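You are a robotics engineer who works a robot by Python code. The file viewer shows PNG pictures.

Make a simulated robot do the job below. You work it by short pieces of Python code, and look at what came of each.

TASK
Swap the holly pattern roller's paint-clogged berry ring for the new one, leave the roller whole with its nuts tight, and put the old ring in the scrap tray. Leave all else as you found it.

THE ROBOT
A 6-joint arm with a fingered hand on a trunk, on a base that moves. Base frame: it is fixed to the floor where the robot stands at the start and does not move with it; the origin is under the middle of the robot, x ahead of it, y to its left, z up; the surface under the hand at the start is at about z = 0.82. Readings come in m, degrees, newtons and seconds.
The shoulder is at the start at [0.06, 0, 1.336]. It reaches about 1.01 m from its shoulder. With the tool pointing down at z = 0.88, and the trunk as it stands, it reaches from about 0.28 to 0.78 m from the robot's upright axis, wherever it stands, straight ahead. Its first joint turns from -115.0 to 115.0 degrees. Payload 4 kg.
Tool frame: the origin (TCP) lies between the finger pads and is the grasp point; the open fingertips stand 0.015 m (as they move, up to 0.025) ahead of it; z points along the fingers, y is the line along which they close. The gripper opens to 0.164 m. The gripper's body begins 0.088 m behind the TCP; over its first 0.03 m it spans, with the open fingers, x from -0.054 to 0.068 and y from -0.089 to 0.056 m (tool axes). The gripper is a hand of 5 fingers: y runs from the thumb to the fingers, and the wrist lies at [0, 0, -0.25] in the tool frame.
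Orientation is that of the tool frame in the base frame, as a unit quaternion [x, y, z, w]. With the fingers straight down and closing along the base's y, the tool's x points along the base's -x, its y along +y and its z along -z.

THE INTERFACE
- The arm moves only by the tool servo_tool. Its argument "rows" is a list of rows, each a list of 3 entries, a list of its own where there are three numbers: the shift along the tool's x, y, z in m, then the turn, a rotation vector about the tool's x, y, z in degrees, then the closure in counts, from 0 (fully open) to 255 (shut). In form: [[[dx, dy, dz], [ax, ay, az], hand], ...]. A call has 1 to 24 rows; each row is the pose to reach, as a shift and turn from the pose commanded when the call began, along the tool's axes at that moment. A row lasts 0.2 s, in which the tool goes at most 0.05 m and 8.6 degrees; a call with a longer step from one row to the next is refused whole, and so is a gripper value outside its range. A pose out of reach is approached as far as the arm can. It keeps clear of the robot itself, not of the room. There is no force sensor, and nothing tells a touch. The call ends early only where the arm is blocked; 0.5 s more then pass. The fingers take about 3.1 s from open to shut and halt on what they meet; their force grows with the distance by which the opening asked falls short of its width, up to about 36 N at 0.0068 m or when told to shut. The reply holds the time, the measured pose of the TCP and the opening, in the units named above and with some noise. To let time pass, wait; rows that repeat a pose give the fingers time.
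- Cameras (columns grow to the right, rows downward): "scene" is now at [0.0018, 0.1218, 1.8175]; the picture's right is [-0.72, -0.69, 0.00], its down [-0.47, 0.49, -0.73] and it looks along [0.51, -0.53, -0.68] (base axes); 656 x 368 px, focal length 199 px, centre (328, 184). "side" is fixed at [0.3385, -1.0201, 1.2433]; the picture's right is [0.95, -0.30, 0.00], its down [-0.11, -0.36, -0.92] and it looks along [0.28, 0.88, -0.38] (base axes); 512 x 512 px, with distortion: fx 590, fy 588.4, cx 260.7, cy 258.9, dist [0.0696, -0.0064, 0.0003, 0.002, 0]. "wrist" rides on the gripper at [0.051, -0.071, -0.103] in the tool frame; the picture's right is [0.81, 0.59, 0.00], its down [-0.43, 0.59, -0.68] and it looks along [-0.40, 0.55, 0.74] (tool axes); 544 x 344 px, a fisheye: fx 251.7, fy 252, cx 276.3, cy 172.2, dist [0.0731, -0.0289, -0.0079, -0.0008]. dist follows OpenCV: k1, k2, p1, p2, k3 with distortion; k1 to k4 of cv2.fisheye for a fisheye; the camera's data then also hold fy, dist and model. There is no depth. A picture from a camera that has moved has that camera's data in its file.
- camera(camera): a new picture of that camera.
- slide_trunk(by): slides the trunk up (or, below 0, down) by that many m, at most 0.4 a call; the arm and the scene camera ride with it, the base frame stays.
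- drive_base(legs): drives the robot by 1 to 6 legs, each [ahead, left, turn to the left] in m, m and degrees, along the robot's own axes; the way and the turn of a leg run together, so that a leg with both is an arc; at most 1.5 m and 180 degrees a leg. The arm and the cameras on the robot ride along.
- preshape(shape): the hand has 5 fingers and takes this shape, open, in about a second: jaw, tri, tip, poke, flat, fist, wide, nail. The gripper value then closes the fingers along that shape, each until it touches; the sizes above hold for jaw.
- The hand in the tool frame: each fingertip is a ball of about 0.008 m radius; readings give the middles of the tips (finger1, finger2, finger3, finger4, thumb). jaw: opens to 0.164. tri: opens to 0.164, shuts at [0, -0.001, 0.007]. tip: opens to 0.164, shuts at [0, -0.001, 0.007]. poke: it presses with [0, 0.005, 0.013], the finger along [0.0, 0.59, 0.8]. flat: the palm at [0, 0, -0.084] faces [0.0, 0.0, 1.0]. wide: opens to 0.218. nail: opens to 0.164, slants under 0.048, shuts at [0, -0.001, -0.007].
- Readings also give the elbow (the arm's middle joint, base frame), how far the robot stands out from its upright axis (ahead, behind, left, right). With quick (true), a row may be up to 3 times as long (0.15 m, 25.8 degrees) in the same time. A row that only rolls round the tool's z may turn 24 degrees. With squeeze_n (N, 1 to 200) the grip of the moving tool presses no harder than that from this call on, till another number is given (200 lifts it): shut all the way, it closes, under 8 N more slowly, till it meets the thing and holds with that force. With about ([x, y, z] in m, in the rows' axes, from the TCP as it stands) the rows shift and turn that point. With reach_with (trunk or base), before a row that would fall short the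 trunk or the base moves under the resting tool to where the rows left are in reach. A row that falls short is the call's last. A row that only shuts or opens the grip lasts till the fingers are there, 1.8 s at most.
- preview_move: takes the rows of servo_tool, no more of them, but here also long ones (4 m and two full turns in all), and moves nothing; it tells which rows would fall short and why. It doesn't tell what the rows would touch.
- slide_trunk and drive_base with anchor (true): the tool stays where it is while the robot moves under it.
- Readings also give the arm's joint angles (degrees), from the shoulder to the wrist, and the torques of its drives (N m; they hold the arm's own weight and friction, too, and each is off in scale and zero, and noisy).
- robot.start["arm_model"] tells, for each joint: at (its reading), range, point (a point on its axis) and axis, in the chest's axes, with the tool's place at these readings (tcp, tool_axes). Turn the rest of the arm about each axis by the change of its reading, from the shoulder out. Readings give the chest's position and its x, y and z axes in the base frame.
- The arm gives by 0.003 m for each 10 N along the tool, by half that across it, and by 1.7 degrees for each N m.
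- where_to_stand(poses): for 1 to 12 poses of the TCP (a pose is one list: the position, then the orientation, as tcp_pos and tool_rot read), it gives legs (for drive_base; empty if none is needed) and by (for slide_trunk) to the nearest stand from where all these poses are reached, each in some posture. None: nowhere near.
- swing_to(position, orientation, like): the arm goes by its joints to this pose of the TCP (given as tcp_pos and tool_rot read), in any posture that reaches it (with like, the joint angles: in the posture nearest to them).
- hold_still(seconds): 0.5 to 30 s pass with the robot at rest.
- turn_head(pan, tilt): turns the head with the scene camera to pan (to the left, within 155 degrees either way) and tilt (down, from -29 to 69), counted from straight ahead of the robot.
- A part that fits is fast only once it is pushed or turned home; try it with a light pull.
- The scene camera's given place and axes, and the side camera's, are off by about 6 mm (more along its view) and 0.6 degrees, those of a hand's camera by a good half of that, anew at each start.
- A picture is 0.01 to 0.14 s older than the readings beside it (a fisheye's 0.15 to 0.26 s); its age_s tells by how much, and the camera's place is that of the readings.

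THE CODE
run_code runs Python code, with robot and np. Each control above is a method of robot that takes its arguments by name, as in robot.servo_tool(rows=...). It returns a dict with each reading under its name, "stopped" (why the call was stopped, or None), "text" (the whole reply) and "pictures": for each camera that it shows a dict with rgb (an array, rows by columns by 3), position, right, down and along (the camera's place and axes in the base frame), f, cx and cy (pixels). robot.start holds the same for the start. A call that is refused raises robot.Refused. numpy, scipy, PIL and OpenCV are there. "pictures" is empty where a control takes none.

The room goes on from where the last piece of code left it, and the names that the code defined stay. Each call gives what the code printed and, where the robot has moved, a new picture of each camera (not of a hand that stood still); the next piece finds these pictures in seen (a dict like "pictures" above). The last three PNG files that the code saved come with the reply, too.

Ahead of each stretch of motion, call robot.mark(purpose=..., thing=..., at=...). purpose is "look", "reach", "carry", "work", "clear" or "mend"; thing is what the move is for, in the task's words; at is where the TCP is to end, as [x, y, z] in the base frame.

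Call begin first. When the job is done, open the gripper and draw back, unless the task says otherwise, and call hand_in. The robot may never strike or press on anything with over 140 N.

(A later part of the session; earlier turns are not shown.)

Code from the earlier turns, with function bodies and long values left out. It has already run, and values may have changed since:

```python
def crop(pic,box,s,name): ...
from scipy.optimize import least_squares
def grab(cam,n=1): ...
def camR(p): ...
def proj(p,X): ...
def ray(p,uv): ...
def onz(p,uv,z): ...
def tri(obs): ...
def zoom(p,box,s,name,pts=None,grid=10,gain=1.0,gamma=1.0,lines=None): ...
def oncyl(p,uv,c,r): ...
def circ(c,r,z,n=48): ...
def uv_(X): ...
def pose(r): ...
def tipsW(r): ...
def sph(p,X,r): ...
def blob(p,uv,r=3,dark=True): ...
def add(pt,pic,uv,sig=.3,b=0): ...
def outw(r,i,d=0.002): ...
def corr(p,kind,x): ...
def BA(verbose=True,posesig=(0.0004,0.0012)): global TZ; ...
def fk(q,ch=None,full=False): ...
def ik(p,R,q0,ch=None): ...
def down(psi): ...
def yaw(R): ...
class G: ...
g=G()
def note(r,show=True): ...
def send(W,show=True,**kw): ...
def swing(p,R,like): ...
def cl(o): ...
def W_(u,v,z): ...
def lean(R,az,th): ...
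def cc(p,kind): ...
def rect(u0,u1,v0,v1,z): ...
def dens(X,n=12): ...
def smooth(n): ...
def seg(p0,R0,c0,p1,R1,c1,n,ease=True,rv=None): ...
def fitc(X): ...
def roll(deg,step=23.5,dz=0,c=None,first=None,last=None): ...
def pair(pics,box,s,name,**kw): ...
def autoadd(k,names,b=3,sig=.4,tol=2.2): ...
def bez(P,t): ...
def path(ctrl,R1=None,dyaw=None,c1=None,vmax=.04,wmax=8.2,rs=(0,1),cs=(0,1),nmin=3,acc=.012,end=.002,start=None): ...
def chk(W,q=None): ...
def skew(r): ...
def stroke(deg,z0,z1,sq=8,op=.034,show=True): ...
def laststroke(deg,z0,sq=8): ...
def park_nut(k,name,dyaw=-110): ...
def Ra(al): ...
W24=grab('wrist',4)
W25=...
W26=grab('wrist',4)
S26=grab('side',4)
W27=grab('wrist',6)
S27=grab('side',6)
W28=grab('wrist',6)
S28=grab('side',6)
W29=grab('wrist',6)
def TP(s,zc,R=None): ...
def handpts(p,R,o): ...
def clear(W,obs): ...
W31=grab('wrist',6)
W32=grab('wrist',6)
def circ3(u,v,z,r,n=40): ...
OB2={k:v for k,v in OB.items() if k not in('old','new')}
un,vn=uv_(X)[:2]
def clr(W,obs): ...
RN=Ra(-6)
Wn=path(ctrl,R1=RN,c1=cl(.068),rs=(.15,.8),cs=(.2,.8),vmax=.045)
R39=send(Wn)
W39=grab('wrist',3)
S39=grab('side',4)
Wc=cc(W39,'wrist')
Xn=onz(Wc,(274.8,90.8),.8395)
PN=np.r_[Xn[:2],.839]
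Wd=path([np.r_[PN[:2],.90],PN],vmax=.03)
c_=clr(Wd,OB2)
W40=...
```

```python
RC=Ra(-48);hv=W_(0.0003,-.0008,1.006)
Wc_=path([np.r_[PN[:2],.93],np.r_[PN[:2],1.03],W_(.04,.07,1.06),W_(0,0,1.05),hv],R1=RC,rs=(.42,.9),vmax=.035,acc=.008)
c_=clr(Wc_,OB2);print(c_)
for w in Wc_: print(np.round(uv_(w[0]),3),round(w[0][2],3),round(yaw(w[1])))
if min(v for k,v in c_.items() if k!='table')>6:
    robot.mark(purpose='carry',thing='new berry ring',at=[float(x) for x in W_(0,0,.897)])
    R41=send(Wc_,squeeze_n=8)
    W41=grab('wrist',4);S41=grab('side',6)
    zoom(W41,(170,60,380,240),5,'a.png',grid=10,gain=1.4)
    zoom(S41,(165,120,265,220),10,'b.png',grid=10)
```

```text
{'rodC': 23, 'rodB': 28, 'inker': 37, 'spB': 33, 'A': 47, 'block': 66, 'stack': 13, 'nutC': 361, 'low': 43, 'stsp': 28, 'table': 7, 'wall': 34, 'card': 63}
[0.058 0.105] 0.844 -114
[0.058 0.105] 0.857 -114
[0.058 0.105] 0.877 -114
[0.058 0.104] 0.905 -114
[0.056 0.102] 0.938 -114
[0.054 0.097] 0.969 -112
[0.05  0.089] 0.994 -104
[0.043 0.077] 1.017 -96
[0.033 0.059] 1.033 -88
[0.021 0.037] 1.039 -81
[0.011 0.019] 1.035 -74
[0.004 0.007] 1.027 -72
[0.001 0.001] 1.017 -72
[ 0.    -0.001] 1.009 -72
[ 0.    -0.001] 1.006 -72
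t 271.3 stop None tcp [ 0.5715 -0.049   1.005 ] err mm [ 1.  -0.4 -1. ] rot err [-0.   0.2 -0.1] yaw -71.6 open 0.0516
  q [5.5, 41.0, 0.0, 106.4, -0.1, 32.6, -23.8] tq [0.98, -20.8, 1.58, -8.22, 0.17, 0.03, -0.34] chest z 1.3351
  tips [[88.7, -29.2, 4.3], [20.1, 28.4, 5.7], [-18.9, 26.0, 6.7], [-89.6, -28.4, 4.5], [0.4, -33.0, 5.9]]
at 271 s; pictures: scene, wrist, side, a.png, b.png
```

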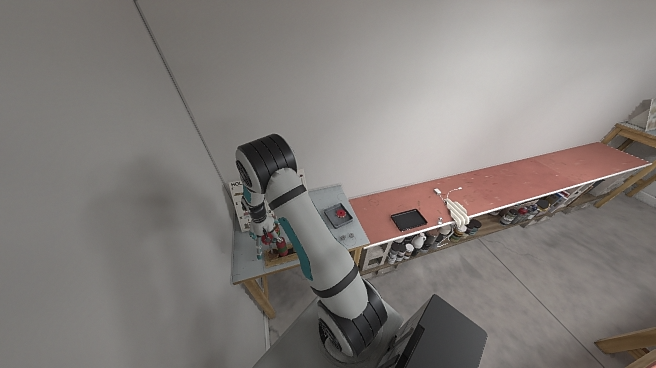

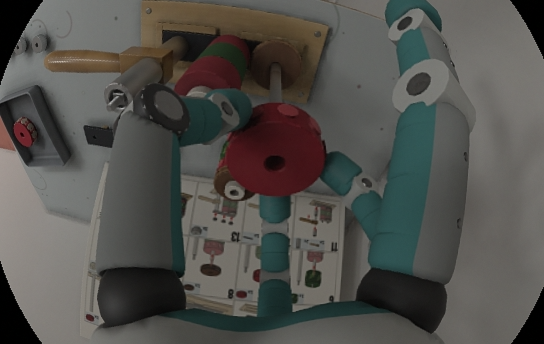

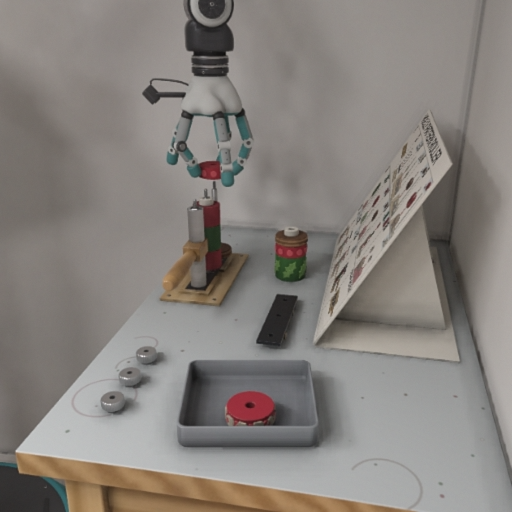

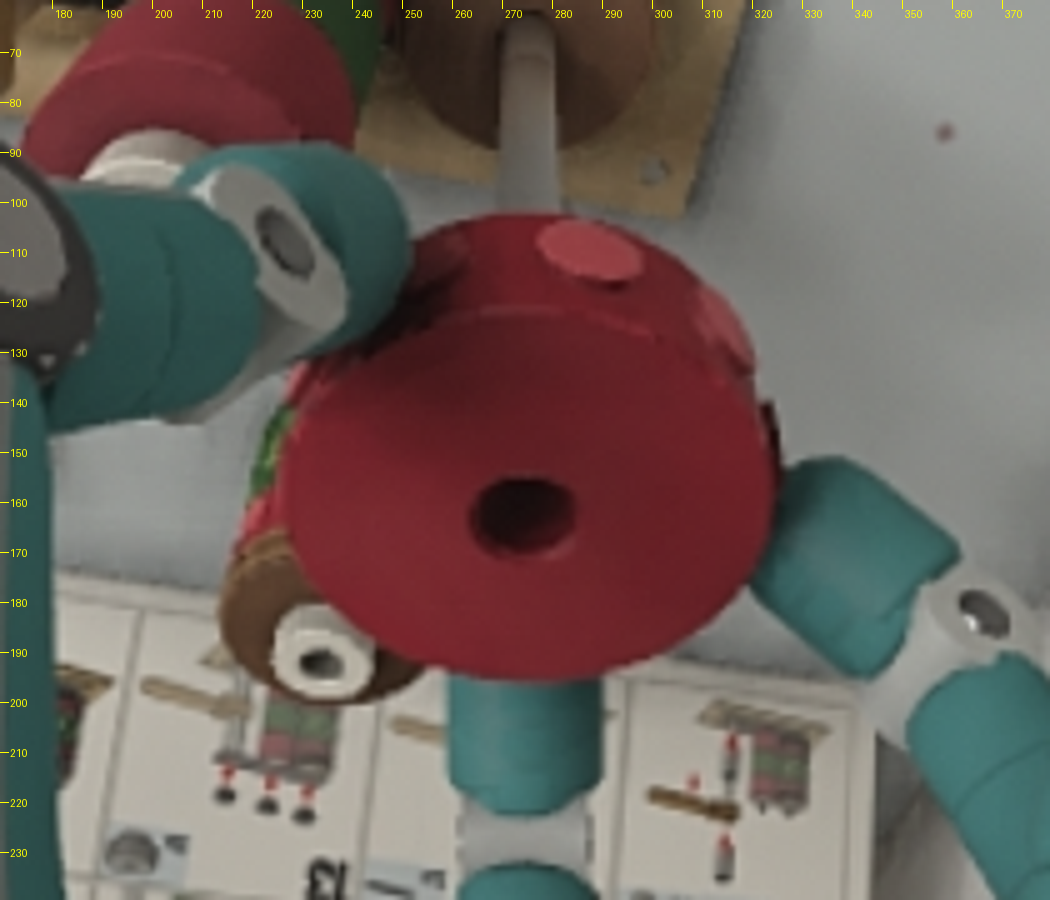

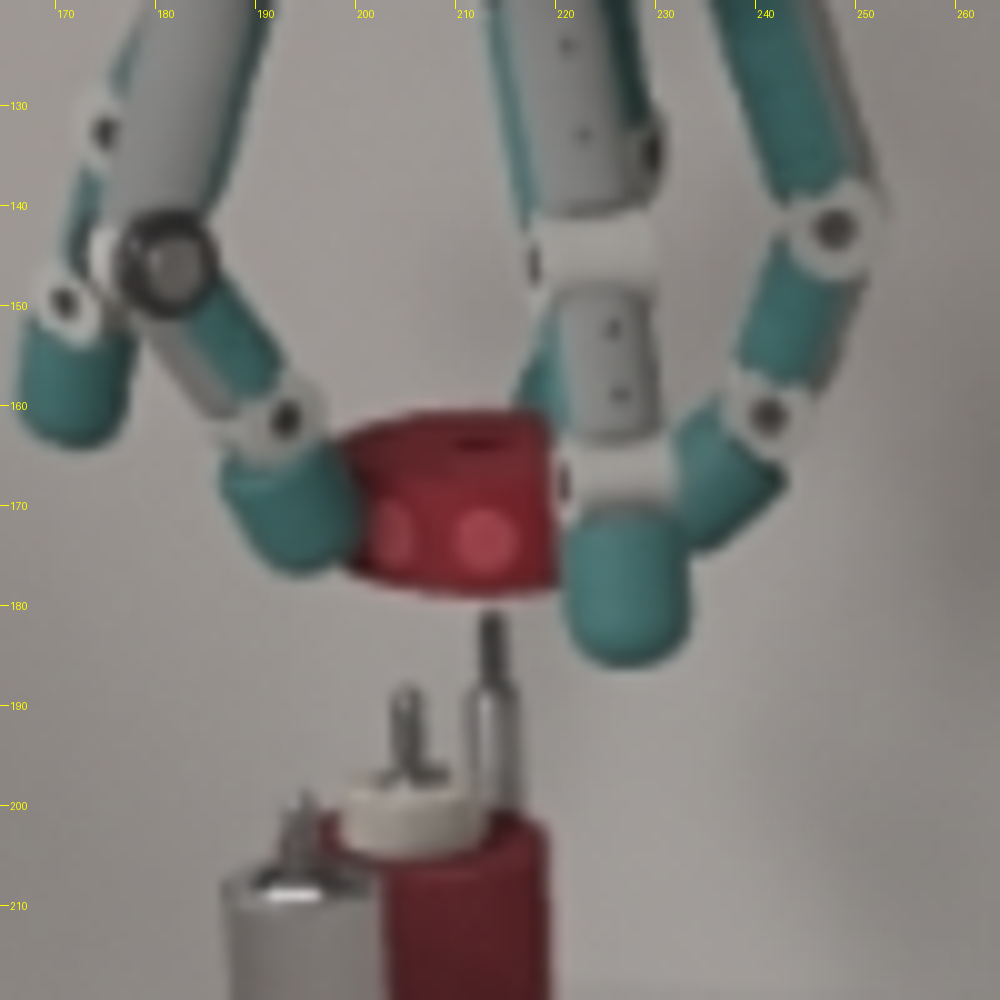

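```python
from scipy.ndimage import map_coordinates, gaussian_filter
def circP(c,n,r,a):
    n=n/np.linalg.norm(n);e1=np.cross(n,V3);e1/=np.linalg.norm(e1);e2=np.cross(n,e1)
    return c+r*(np.outer(np.cos(a),e1)+np.outer(np.sin(a),e2))
U3=W_(1,0,0)-W_(0,0,0);V3=W_(0,1,0)-W_(0,0,0)
def edges(img,pts,nrm,h=4,sign=0):
    t=np.linspace(-h,h,int(h*10)+1);out=[];wt=[]
    for p,n in zip(pts,nrm):
        s=map_coordinates(img,[p[1]+t*n[1],p[0]+t*n[0]],order=1);d=np.gradient(s,t)
        d=np.abs(d) if sign==0 else d*sign
        i=np.argmax(d);w=np.clip(d-.6*d[i],0,None)*(np.abs(t-t[i])<1.5)
        out.append(p+n*(w@t)/max(w.sum(),1e-9));wt.append(d[i])
    return np.array(out),np.array(wt)
def fitring(pic,c0,R0=.026,rh=.0055,fixn=False,fixz=False,freer=False,name=None,thr=6,box=(210,90,340,215)):
    pc_=cc(pic,'wrist');A=pic['avg'];red=gaussian_filter(A[...,0]-A[...,1],.6)
    x=np.r_[c0,0,0,R0,rh];a=np.linspace(0,2*np.pi,90,endpoint=False)
    def mod(x,r,a): return proj(pc_,circP(x[:3],np.array([0,0,1.])+U3*x[3]+V3*x[4],r,a))
    for it in range(4):
        E=[]
        for r,sg,aa in((x[5],-1,a),(x[6],1,a[::3])):
            P=mod(x,r,aa);T_=mod(x,r,aa+1e-3)-P;N=np.c_[T_[:,1],-T_[:,0]];N/=np.linalg.norm(N,axis=1)[:,None]
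            N*=np.sign(((P-P.mean(0))*N).sum(1))[:,None]
            e,w=edges(red,P,N,3 if it<2 else 2,sg);k=w>thr
            if sg<0: k&=P[:,1]>P[:,1].mean()-3
            E.append((aa[k],e[k],N[k]))
        def res(y):
            o=[((mod(y,y[5+j],E[j][0])-E[j][1])*E[j][2]).sum(1) for j in(0,1)]
            pr=[y[3:5]*(1e4 if fixn else 1),[(y[2]-c0[2])*(1e5 if fixz else 1)],(y[5:]-[R0,rh])*(1 if freer else 1e5)]
            return np.concatenate(o+pr)
        x=least_squares(res,x,loss='soft_l1',f_scale=.4,x_scale=[1e-3]*3+[1e-2]*2+[1e-3]*2).x
    print('uv',np.round(uv_(x[:3])*1000,1),'z',round(x[2],4),'tilt u,v deg',np.round(np.degrees(x[3:5]),1),'r',np.round(x[5:]*1000,2),'rms',np.round(np.std(res(x)[:-5]),2))
    if name: zoom(pic,box,7,name,gain=1.5,lines=[mod(x,r,np.linspace(0,6.29,60)) for r in x[5:]],pts=np.r_[E[0][1],E[1][1]])
    return x
x40=fitring(W40,np.r_[PN[:2],.8395],fixn=True,fixz=True,freer=True,name='a.png')
x41=fitring(W41,np.r_[g.p[:2],1.006],R0=x40[5],rh=x40[6],name='b.png')
print('tcp meas',uv_(pose(R41)[0])*1000,'cam',uv_(cc(W41,'wrist')['position'])*1000)
Wc=cc(W41,'wrist')
zoom(W41,(235,25,320,115),10,'c.png',gain=1.8,lines=[proj(Wc,circ3(0,0,.8535,r)) for r in(.026,.005)]+[proj(Wc,np.array([W_(s*.005*np.cos(.21),-s*.005*np.sin(.21),z) for z in np.linspace(.8535,.964,8)])) for s in(-1,1)])
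print(proj(cc(S41,'side'),W_(0,0,.977)),proj(cc(S41,'side'),x41[:3]))
```

```text
uv [ 57.6 105.9] z 0.8395 tilt u,v deg [ 0. -0.] r [26.71  5.64] rms 0.36
uv [ 0.9 -0.3] z 1.0062 tilt u,v deg [-1.1  0.5] r [26.71  5.64] rms 0.31
tcp meas [0.4096 0.273 ] cam [-16.2097 -86.7728]
[[213.7815 180.8202]] [[213.1857 164.0789]]
at 271 s; pictures: a.png, b.png, c.png
```

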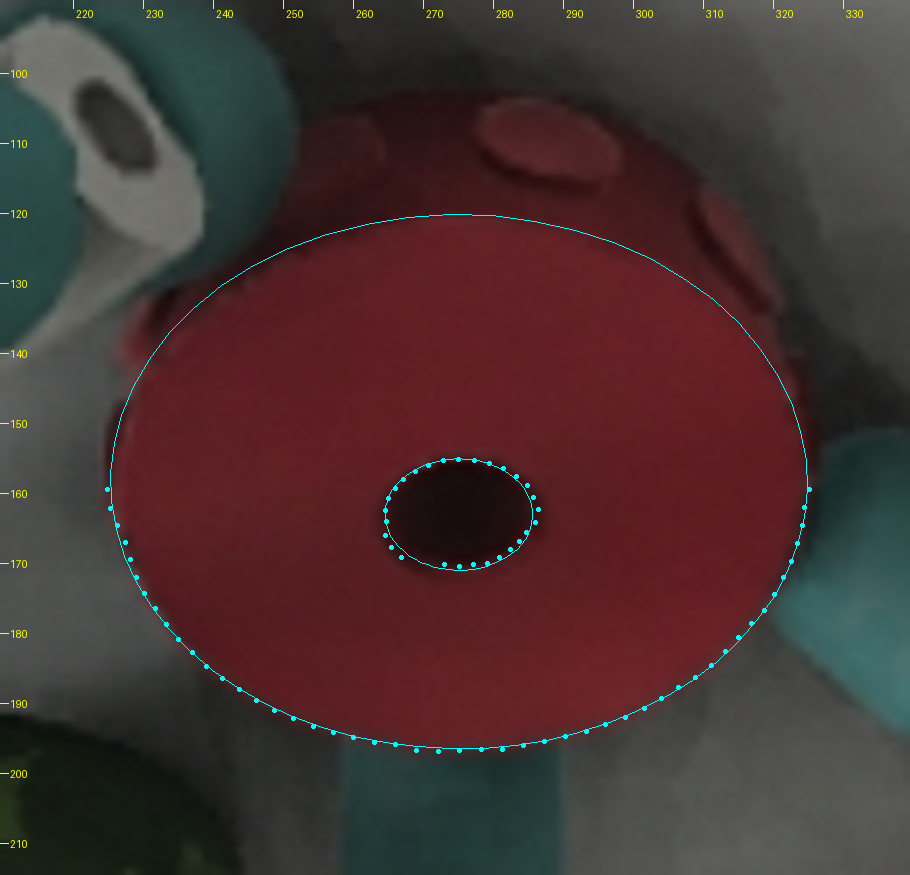

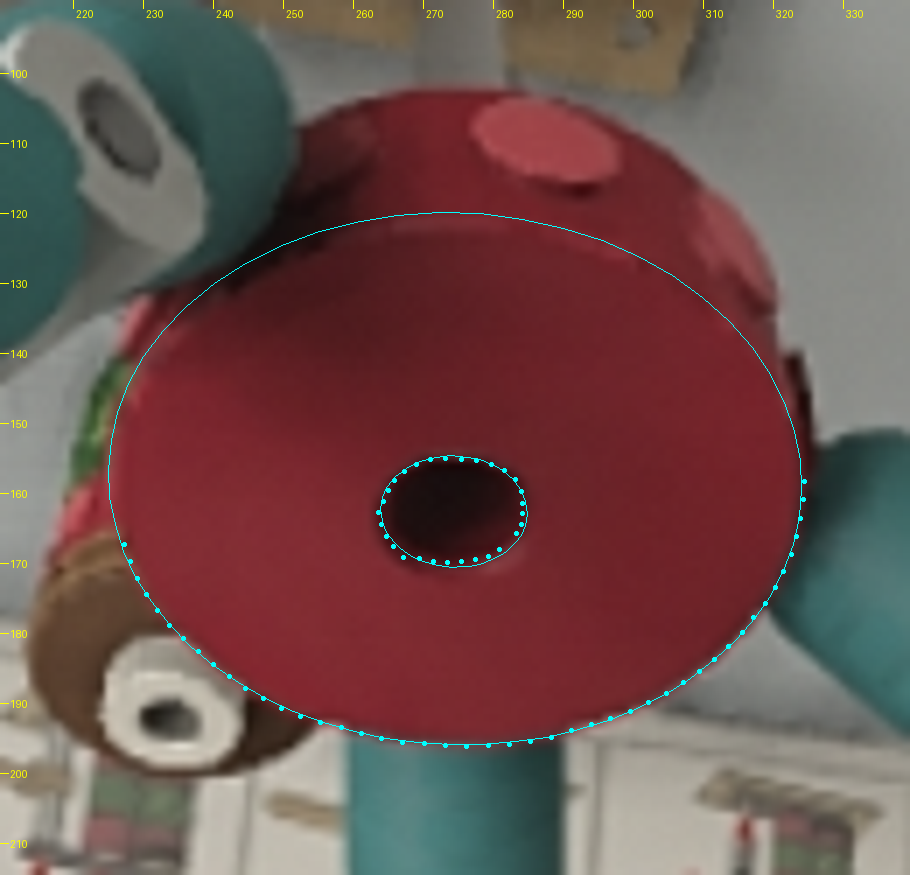

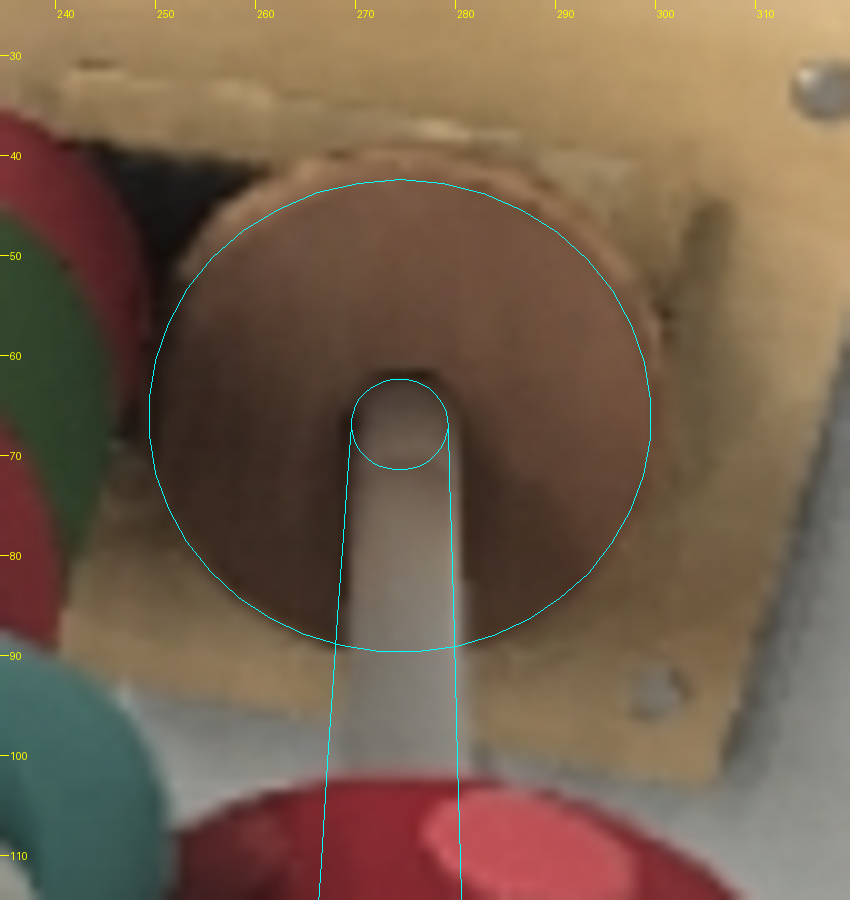

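```python
IDLE=[.117,-.006]
def handpts(p,R,o):
    rr=o/2+.008;P=[]
    for a,r_,idl in ((-18,IDLE[0],1),(54,rr,0),(126,rr,0),(198,IDLE[0],1),(270,rr,0)):
        d=np.array([np.cos(np.radians(a)),np.sin(np.radians(a)),0]);zt=IDLE[1] if idl else .0075
        kn=d*(.046+.35*r_)+[0,0,-.042];b=d*.044+[0,0,-.085];t=d*r_+[0,0,zt]
        P+=list(np.linspace(b,kn,5))+list(np.linspace(kn,t,6))
    P+=[np.array([.051,-.071,-.103])+.01*np.array(v) for v in ((1,-1,0),(1,-1,-1),(0,0,1))]
    return p+R.apply(np.array(P))
IDLE=[.094,.005]
xy=W_(.0005,-.0002,0)[:2]
obs={k:OB2[k] for k in('rodB','inker','spB','A','block','stack','stsp')}
print(clr([(np.r_[xy,z],RC,cl(.052)) for z in np.arange(.896,1.0,.005)],obs))
print(clr([(np.r_[xy,z],RC,cl(.066)) for z in np.arange(.896,1.0,.005)],obs))
robot.mark(purpose='carry',thing='new berry ring',at=[float(xy[0]),float(xy[1]),.897])
R42=send([(np.r_[xy,z],RC,g.c) for z in(1.003,.998,.993,.988,.984,.980,.976,.972,.969)],squeeze_n=8)
W42=grab('wrist',4);S42=grab('side',4)
x42=fitring(W42,np.r_[g.p[:2],.969],R0=x40[5],rh=x40[6])
zoom(W42,(170,60,380,240),5,'a.png',grid=10,gain=1.4)
zoom(S42,(165,140,265,240),10,'b.png',grid=10)
```

```text
{'rodB': 11, 'inker': 0, 'spB': 6, 'A': 33, 'block': 25, 'stack': 63, 'stsp': 73, 'table': 59, 'wall': 141, 'card': 164}
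{'rodB': 11, 'inker': 0, 'spB': 6, 'A': 33, 'block': 25, 'stack': 60, 'stsp': 72, 'table': 59, 'wall': 139, 'card': 164}
t 273.4 stop None tcp [ 0.5705 -0.0488  0.9681] err mm [-0.6 -0.1 -0.9] rot err [-0.   0.2 -0.1] yaw -71.6 open 0.0512
  q [5.5, 45.9, 0.0, 104.9, -0.1, 29.2, -23.8] tq [0.07, -21.4, 1.79, -7.24, 0.29, 0.06, -0.32] chest z 1.3351
  tips [[88.7, -29.2, 4.3], [19.7, 28.3, 6.8], [-20.6, 26.7, 5.8], [-89.6, -28.4, 4.5], [0.4, -33.0, 5.9]]
uv [-1.2  0.8] z 0.9691 tilt u,v deg [ 0.6 -0.2] r [26.71  5.64] rms 0.53
at 273 s; pictures: scene, wrist, side, a.png, b.png
```

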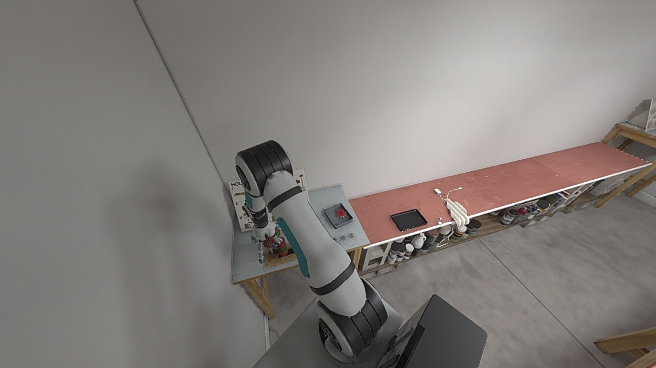

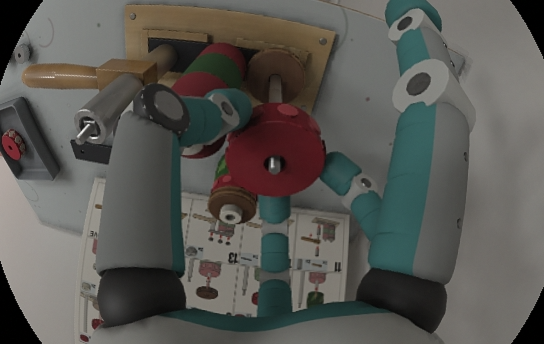

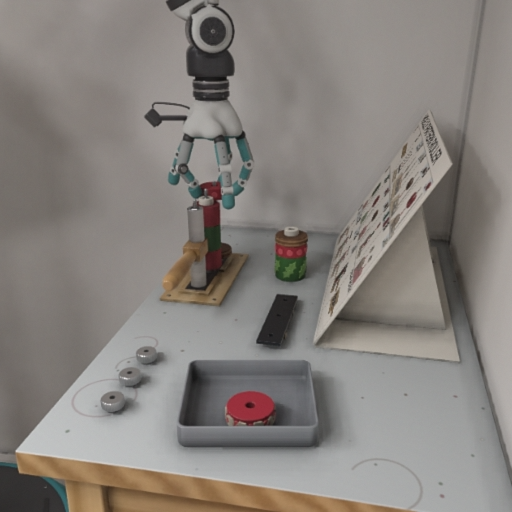

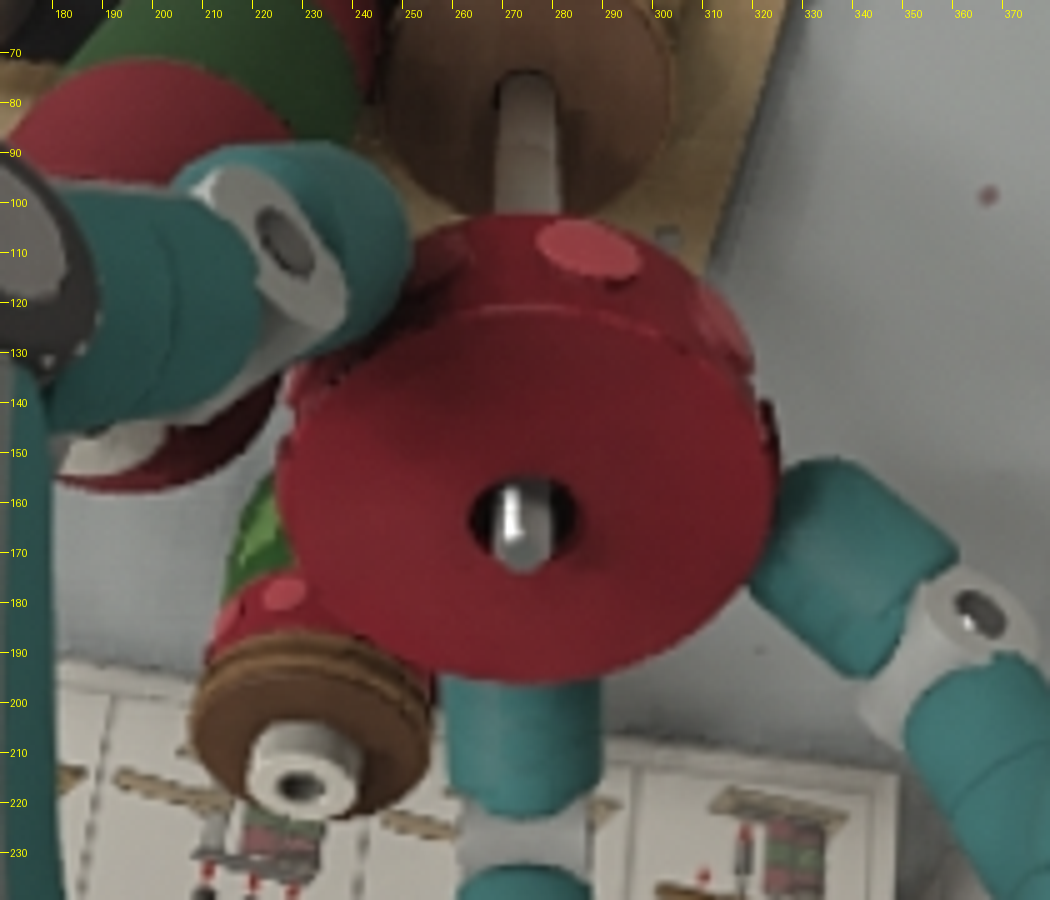

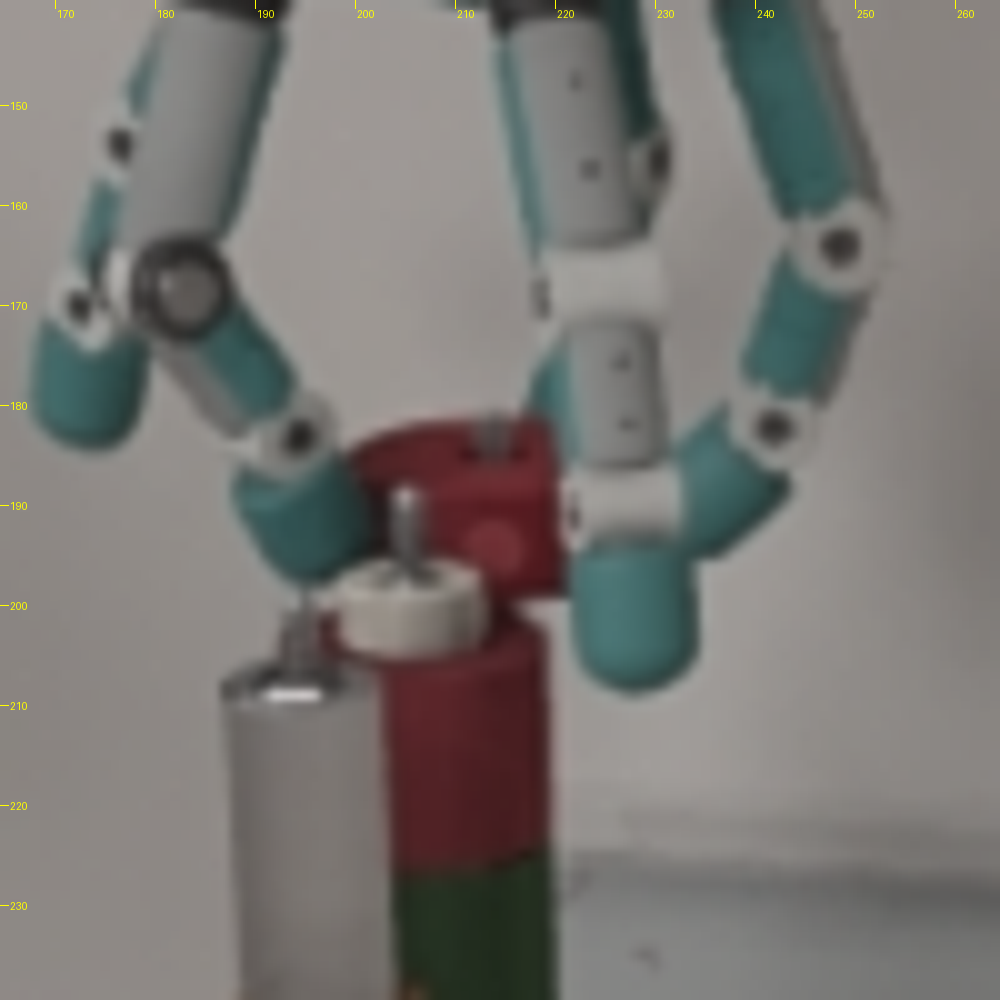

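```python
def perf(p,R,o,ob):
    X=handpts(p,R,o);uv=np.array([uv_(x) for x in X]);u,v,rad,zt=ob
    dr=np.hypot(uv[:,0]-u,uv[:,1]-v)-rad;dz=X[:,2]-zt
    d=np.where((dr>0)&(dz>0),np.hypot(dr,dz),np.maximum(dr,dz))-.0105
    return np.round(d[:55].reshape(5,11).min(1)*1000,1)
for al in(-54,-51,-48,-45,-42):
    print(al,[ (perf(np.r_[xy,z],Ra(al),.052,OB2['inker'])[3:].tolist()) for z in(.897,.91,.925,.94)],perf(np.r_[xy,.897],Ra(al),.052,OB2['spB'])[3:])
for nm in('R30','R31','R32','R33'):
    r=globals()[nm];p,R=pose(r);print(nm,np.round(uv_(p)*1000,1),p[2],round(yaw(R),1),np.round(np.array(r['fingertips'])*1000).tolist())
zoom(W31,(0,0,544,344),2,'a.png',grid=50,gain=1.4);zoom(W32,(0,0,544,344),2,'b.png',grid=50,gain=1.4)
```

```text
-54 [[5.0, -2.0], [10.7, -2.0], [17.3, -2.0], [21.0, -2.0]] [11.4  8.5]
-51 [[2.6, 0.2], [8.3, 0.2], [14.7, 0.2], [18.6, 0.2]] [ 9.  10.7]
-48 [[0.5, 2.3], [6.0, 2.3], [12.2, 2.3], [16.2, 2.3]] [ 6.7 12.8]
-45 [[-1.3, 4.3], [4.0, 4.3], [9.8, 4.3], [14.0, 4.3]] [ 4.4 14.8]
-42 [[-2.6, 6.2], [2.2, 6.2], [7.5, 6.2], [12.0, 6.2]] [ 2.2 16.7]
R30 [39.2  6.1] 0.9289 140.5 [[110.0, -36.0, -8.0], [38.0, 53.0, 7.0], [-39.0, 53.0, 7.0], [-112.0, -37.0, -11.0], [0.0, -65.0, 6.0]]
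R31 [39.4  5.2] 0.8599 140.5 [[110.0, -35.0, -7.0], [33.0, 44.0, 8.0], [-33.0, 45.0, 7.0], [-106.0, -34.0, -4.0], [0.0, -55.0, 7.0]]
R32 [35.6  4.2] 0.8614 140.5 [[111.0, -36.0, -9.0], [31.0, 41.0, 7.0], [-31.0, 40.0, 7.0], [-111.0, -36.0, -9.0], [0.0, -49.0, 7.0]]
R33 [32.8  3.4] 0.8872 140.5 [[114.0, -37.0, -11.0], [30.0, 39.0, 7.0], [-30.0, 39.0, 7.0], [-114.0, -37.0, -11.0], [-0.0, -48.0, 7.0]]
at 273 s; pictures: a.png, b.png
```

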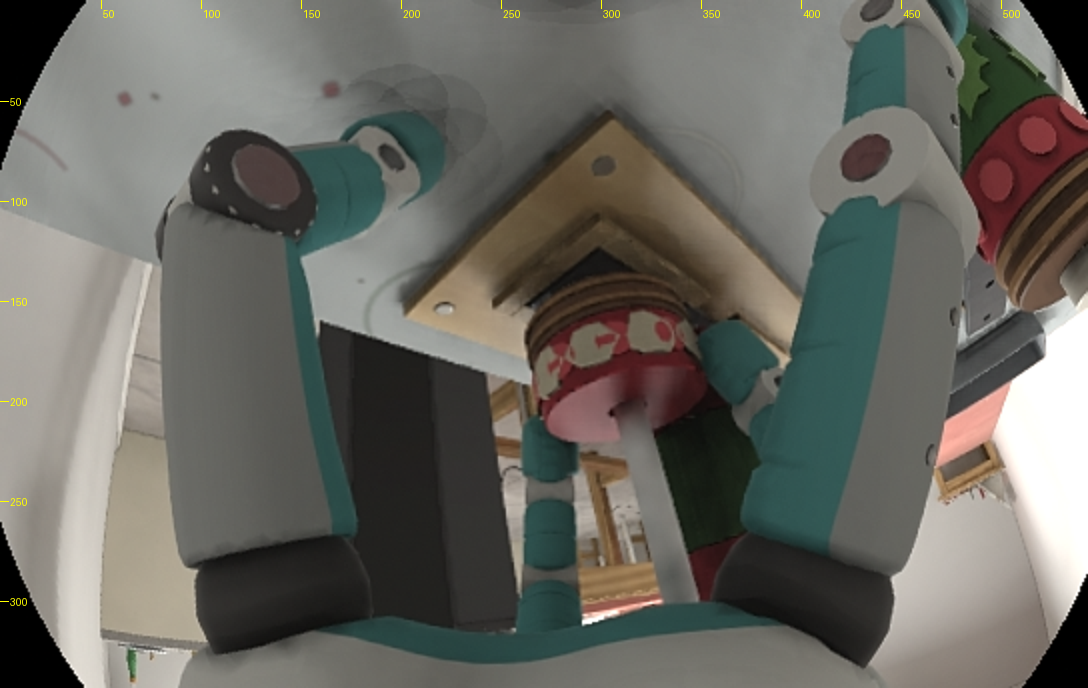

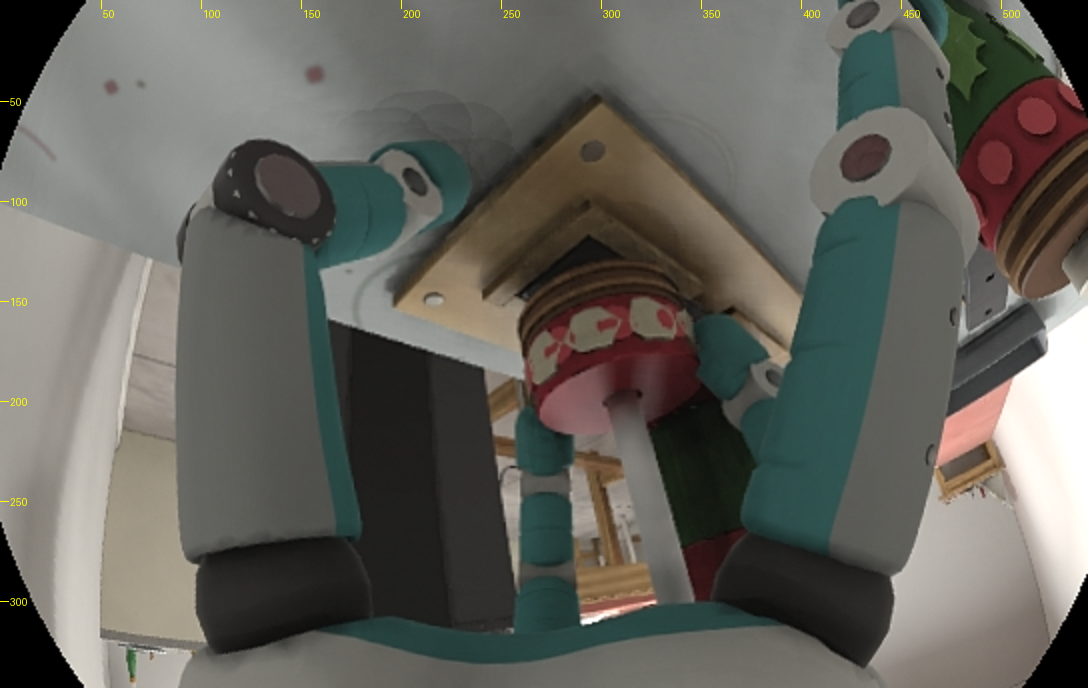

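```python
RC2=Ra(-47.5)
Wd=path([np.r_[xy,.902]],R1=RC2,vmax=.014,acc=.005)
R43=send(Wd,squeeze_n=8)
W43=grab('wrist',2);S43=grab('side',3)
p,R=pose(R43)
if abs(p[2]-g.p[2])<.002 and not R43['stopped']:
    robot.mark(purpose='clear',thing='new berry ring',at=[float(x) for x in g.p])
    R44=send([(g.p,g.R,cl(.066))])
W44=grab('wrist',3);S44=grab('side',4)
pair([W43,W44],(150,40,400,260),2.6,'a.png')
pair([S43,S44],(165,170,265,290),6,'b.png')
```

```text
t 275.5 stop None tcp [ 0.5723 -0.0487  0.9039] err mm [ 1.2 -0.   1.9] rot err [-0.   0.2 -0. ] yaw -72.0 open 0.0513
  q [5.5, 54.9, 0.0, 100.9, -0.2, 24.3, -23.2] tq [0.71, -21.48, 2.0, -7.72, 0.32, 0.01, -0.31] chest z 1.3351
  tips [[88.7, -29.2, 4.3], [19.7, 28.3, 6.8], [-20.6, 26.7, 5.8], [-89.6, -28.4, 4.5], [0.4, -33.0, 5.9]]
t 277.0 stop None tcp [ 0.5716 -0.0489  0.9021] err mm [ 0.5 -0.2  0.1] rot err [-0.   0.2 -0. ] yaw -72.0 open 0.0646
  q [5.5, 55.1, 0.0, 100.8, -0.2, 24.2, -23.2] tq [0.94, -21.71, 1.11, -7.16, 0.16, 0.25, -0.3] chest z 1.3351
  tips [[112.2, -35.5, -10.1], [23.3, 32.6, 6.4], [-24.3, 33.0, 7.2], [-106.9, -35.1, -6.2], [0.1, -41.2, 6.2]]
at 277 s; pictures: scene, wrist, side, a.png, b.png
```

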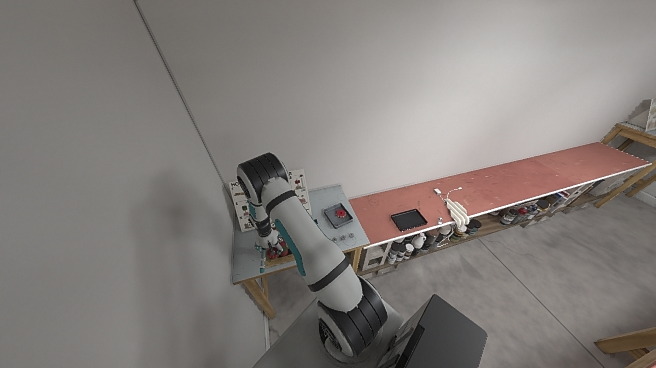

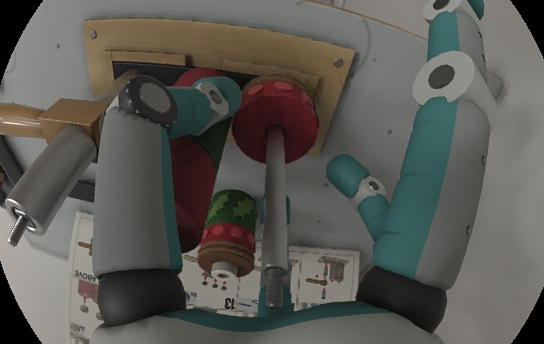

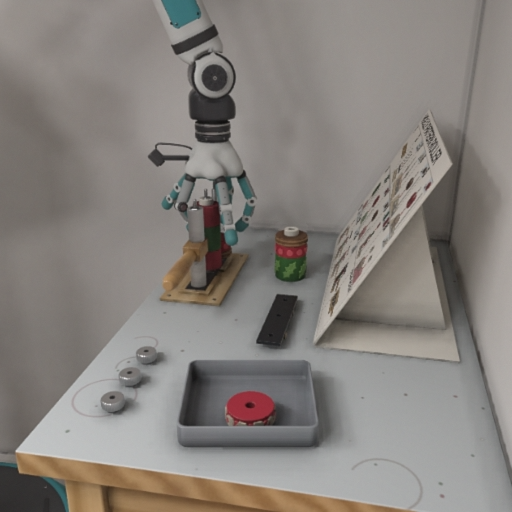

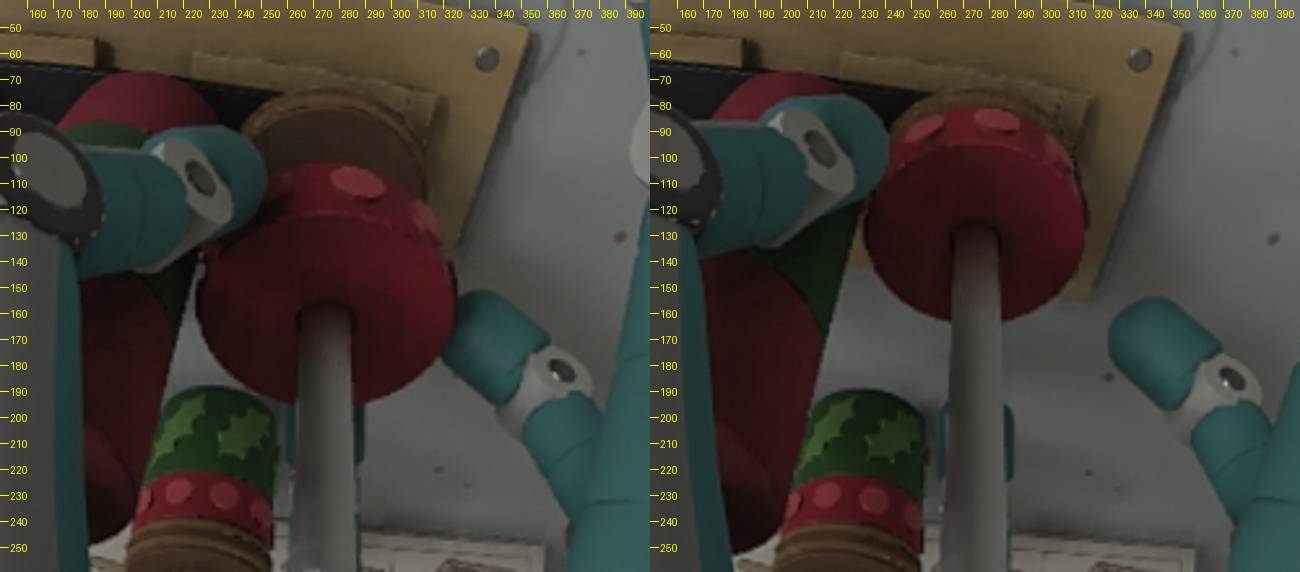

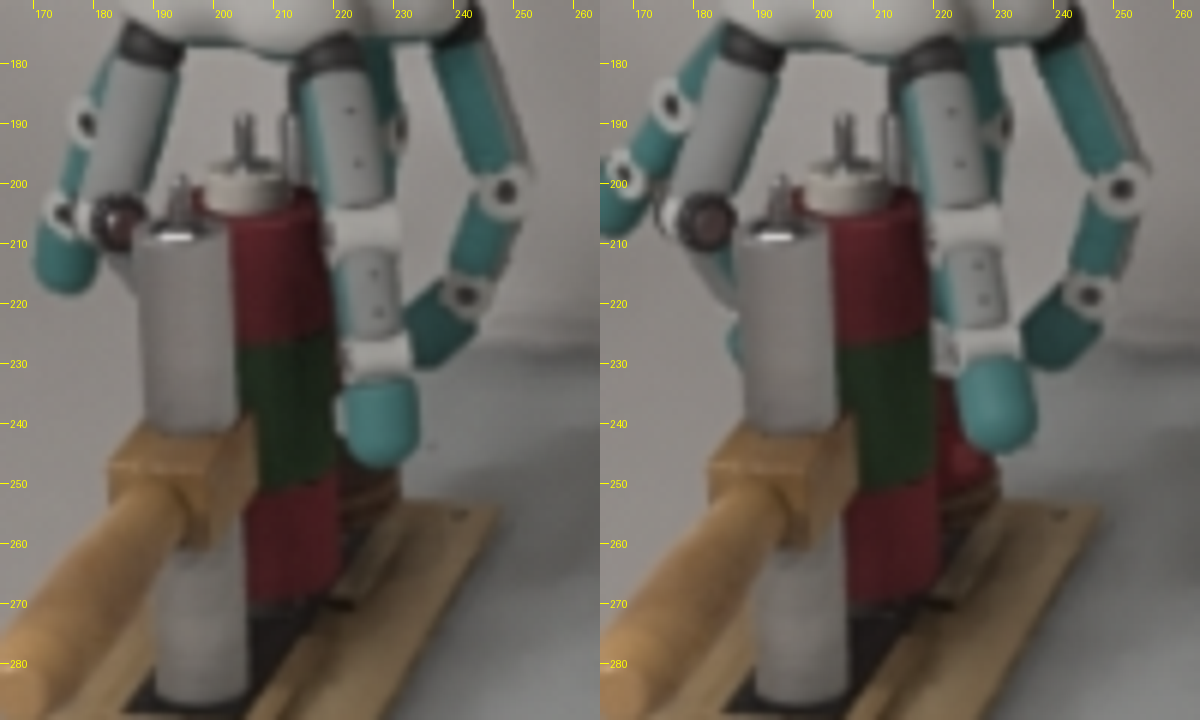

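```python
for nm in('R24','R25','R26','R27','R28','R29'):
    r=globals()[nm];p,R=pose(r);print(nm,np.round(uv_(p)*1000,1),p[2],round(yaw(R),1),r['opening'],np.round(np.array(r['fingertips'])*1000).tolist())
pair([W24,W25,W26],(170,50,390,300),2.3,'a.png')
pair([W27,W28,W29],(170,50,390,300),2.3,'b.png')
pair([S26,S27,S28],(170,90,330,290),3,'c.png')
x44=fitring(W44,W_(0,0,.8735),R0=x40[5],rh=x40[6],fixn=True)
```

```text
R24 [-0.2  0.4] 0.9143 -125.5 0.0674 [[111.0, -36.0, -9.0], [25.0, 33.0, 7.0], [-24.0, 34.0, 6.0], [-109.0, -34.0, -8.0], [0.0, -42.0, 6.0]]
R25 [-0.2  0.4] 0.9143 -125.5 0.0507 [[100.0, -33.0, -1.0], [20.0, 26.0, 7.0], [-19.0, 27.0, 5.0], [-101.0, -33.0, -1.0], [-0.0, -33.0, 6.0]]
R26 [ 1.1 -1.5] 0.9387 -125.5 0.0507 [[100.0, -32.0, 0.0], [20.0, 26.0, 7.0], [-19.0, 27.0, 5.0], [-90.0, -29.0, 5.0], [-0.0, -33.0, 6.0]]
R27 [0.6 0.8] 1.035 -125.5 0.0463 [[100.0, -32.0, 0.0], [19.0, 24.0, 6.0], [-17.0, 24.0, 5.0], [-89.0, -29.0, 5.0], [0.0, -30.0, 6.0]]
R28 [-19.8 140. ] 0.8615 -125.6 0.0462 [[100.0, -32.0, 0.0], [18.0, 24.0, 6.0], [-18.0, 24.0, 6.0], [-89.0, -29.0, 5.0], [0.0, -30.0, 6.0]]
R29 [-19.8 139.5] 0.8614 -125.5 0.0677 [[110.0, -36.0, -8.0], [25.0, 34.0, 7.0], [-25.0, 34.0, 6.0], [-111.0, -36.0, -8.0], [-1.0, -42.0, 6.0]]
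uv [0.  0.8] z 0.8714 tilt u,v deg [ 0. -0.] r [26.71  5.64] rms 0.1
at 277 s; pictures: a.png, b.png, c.png
```

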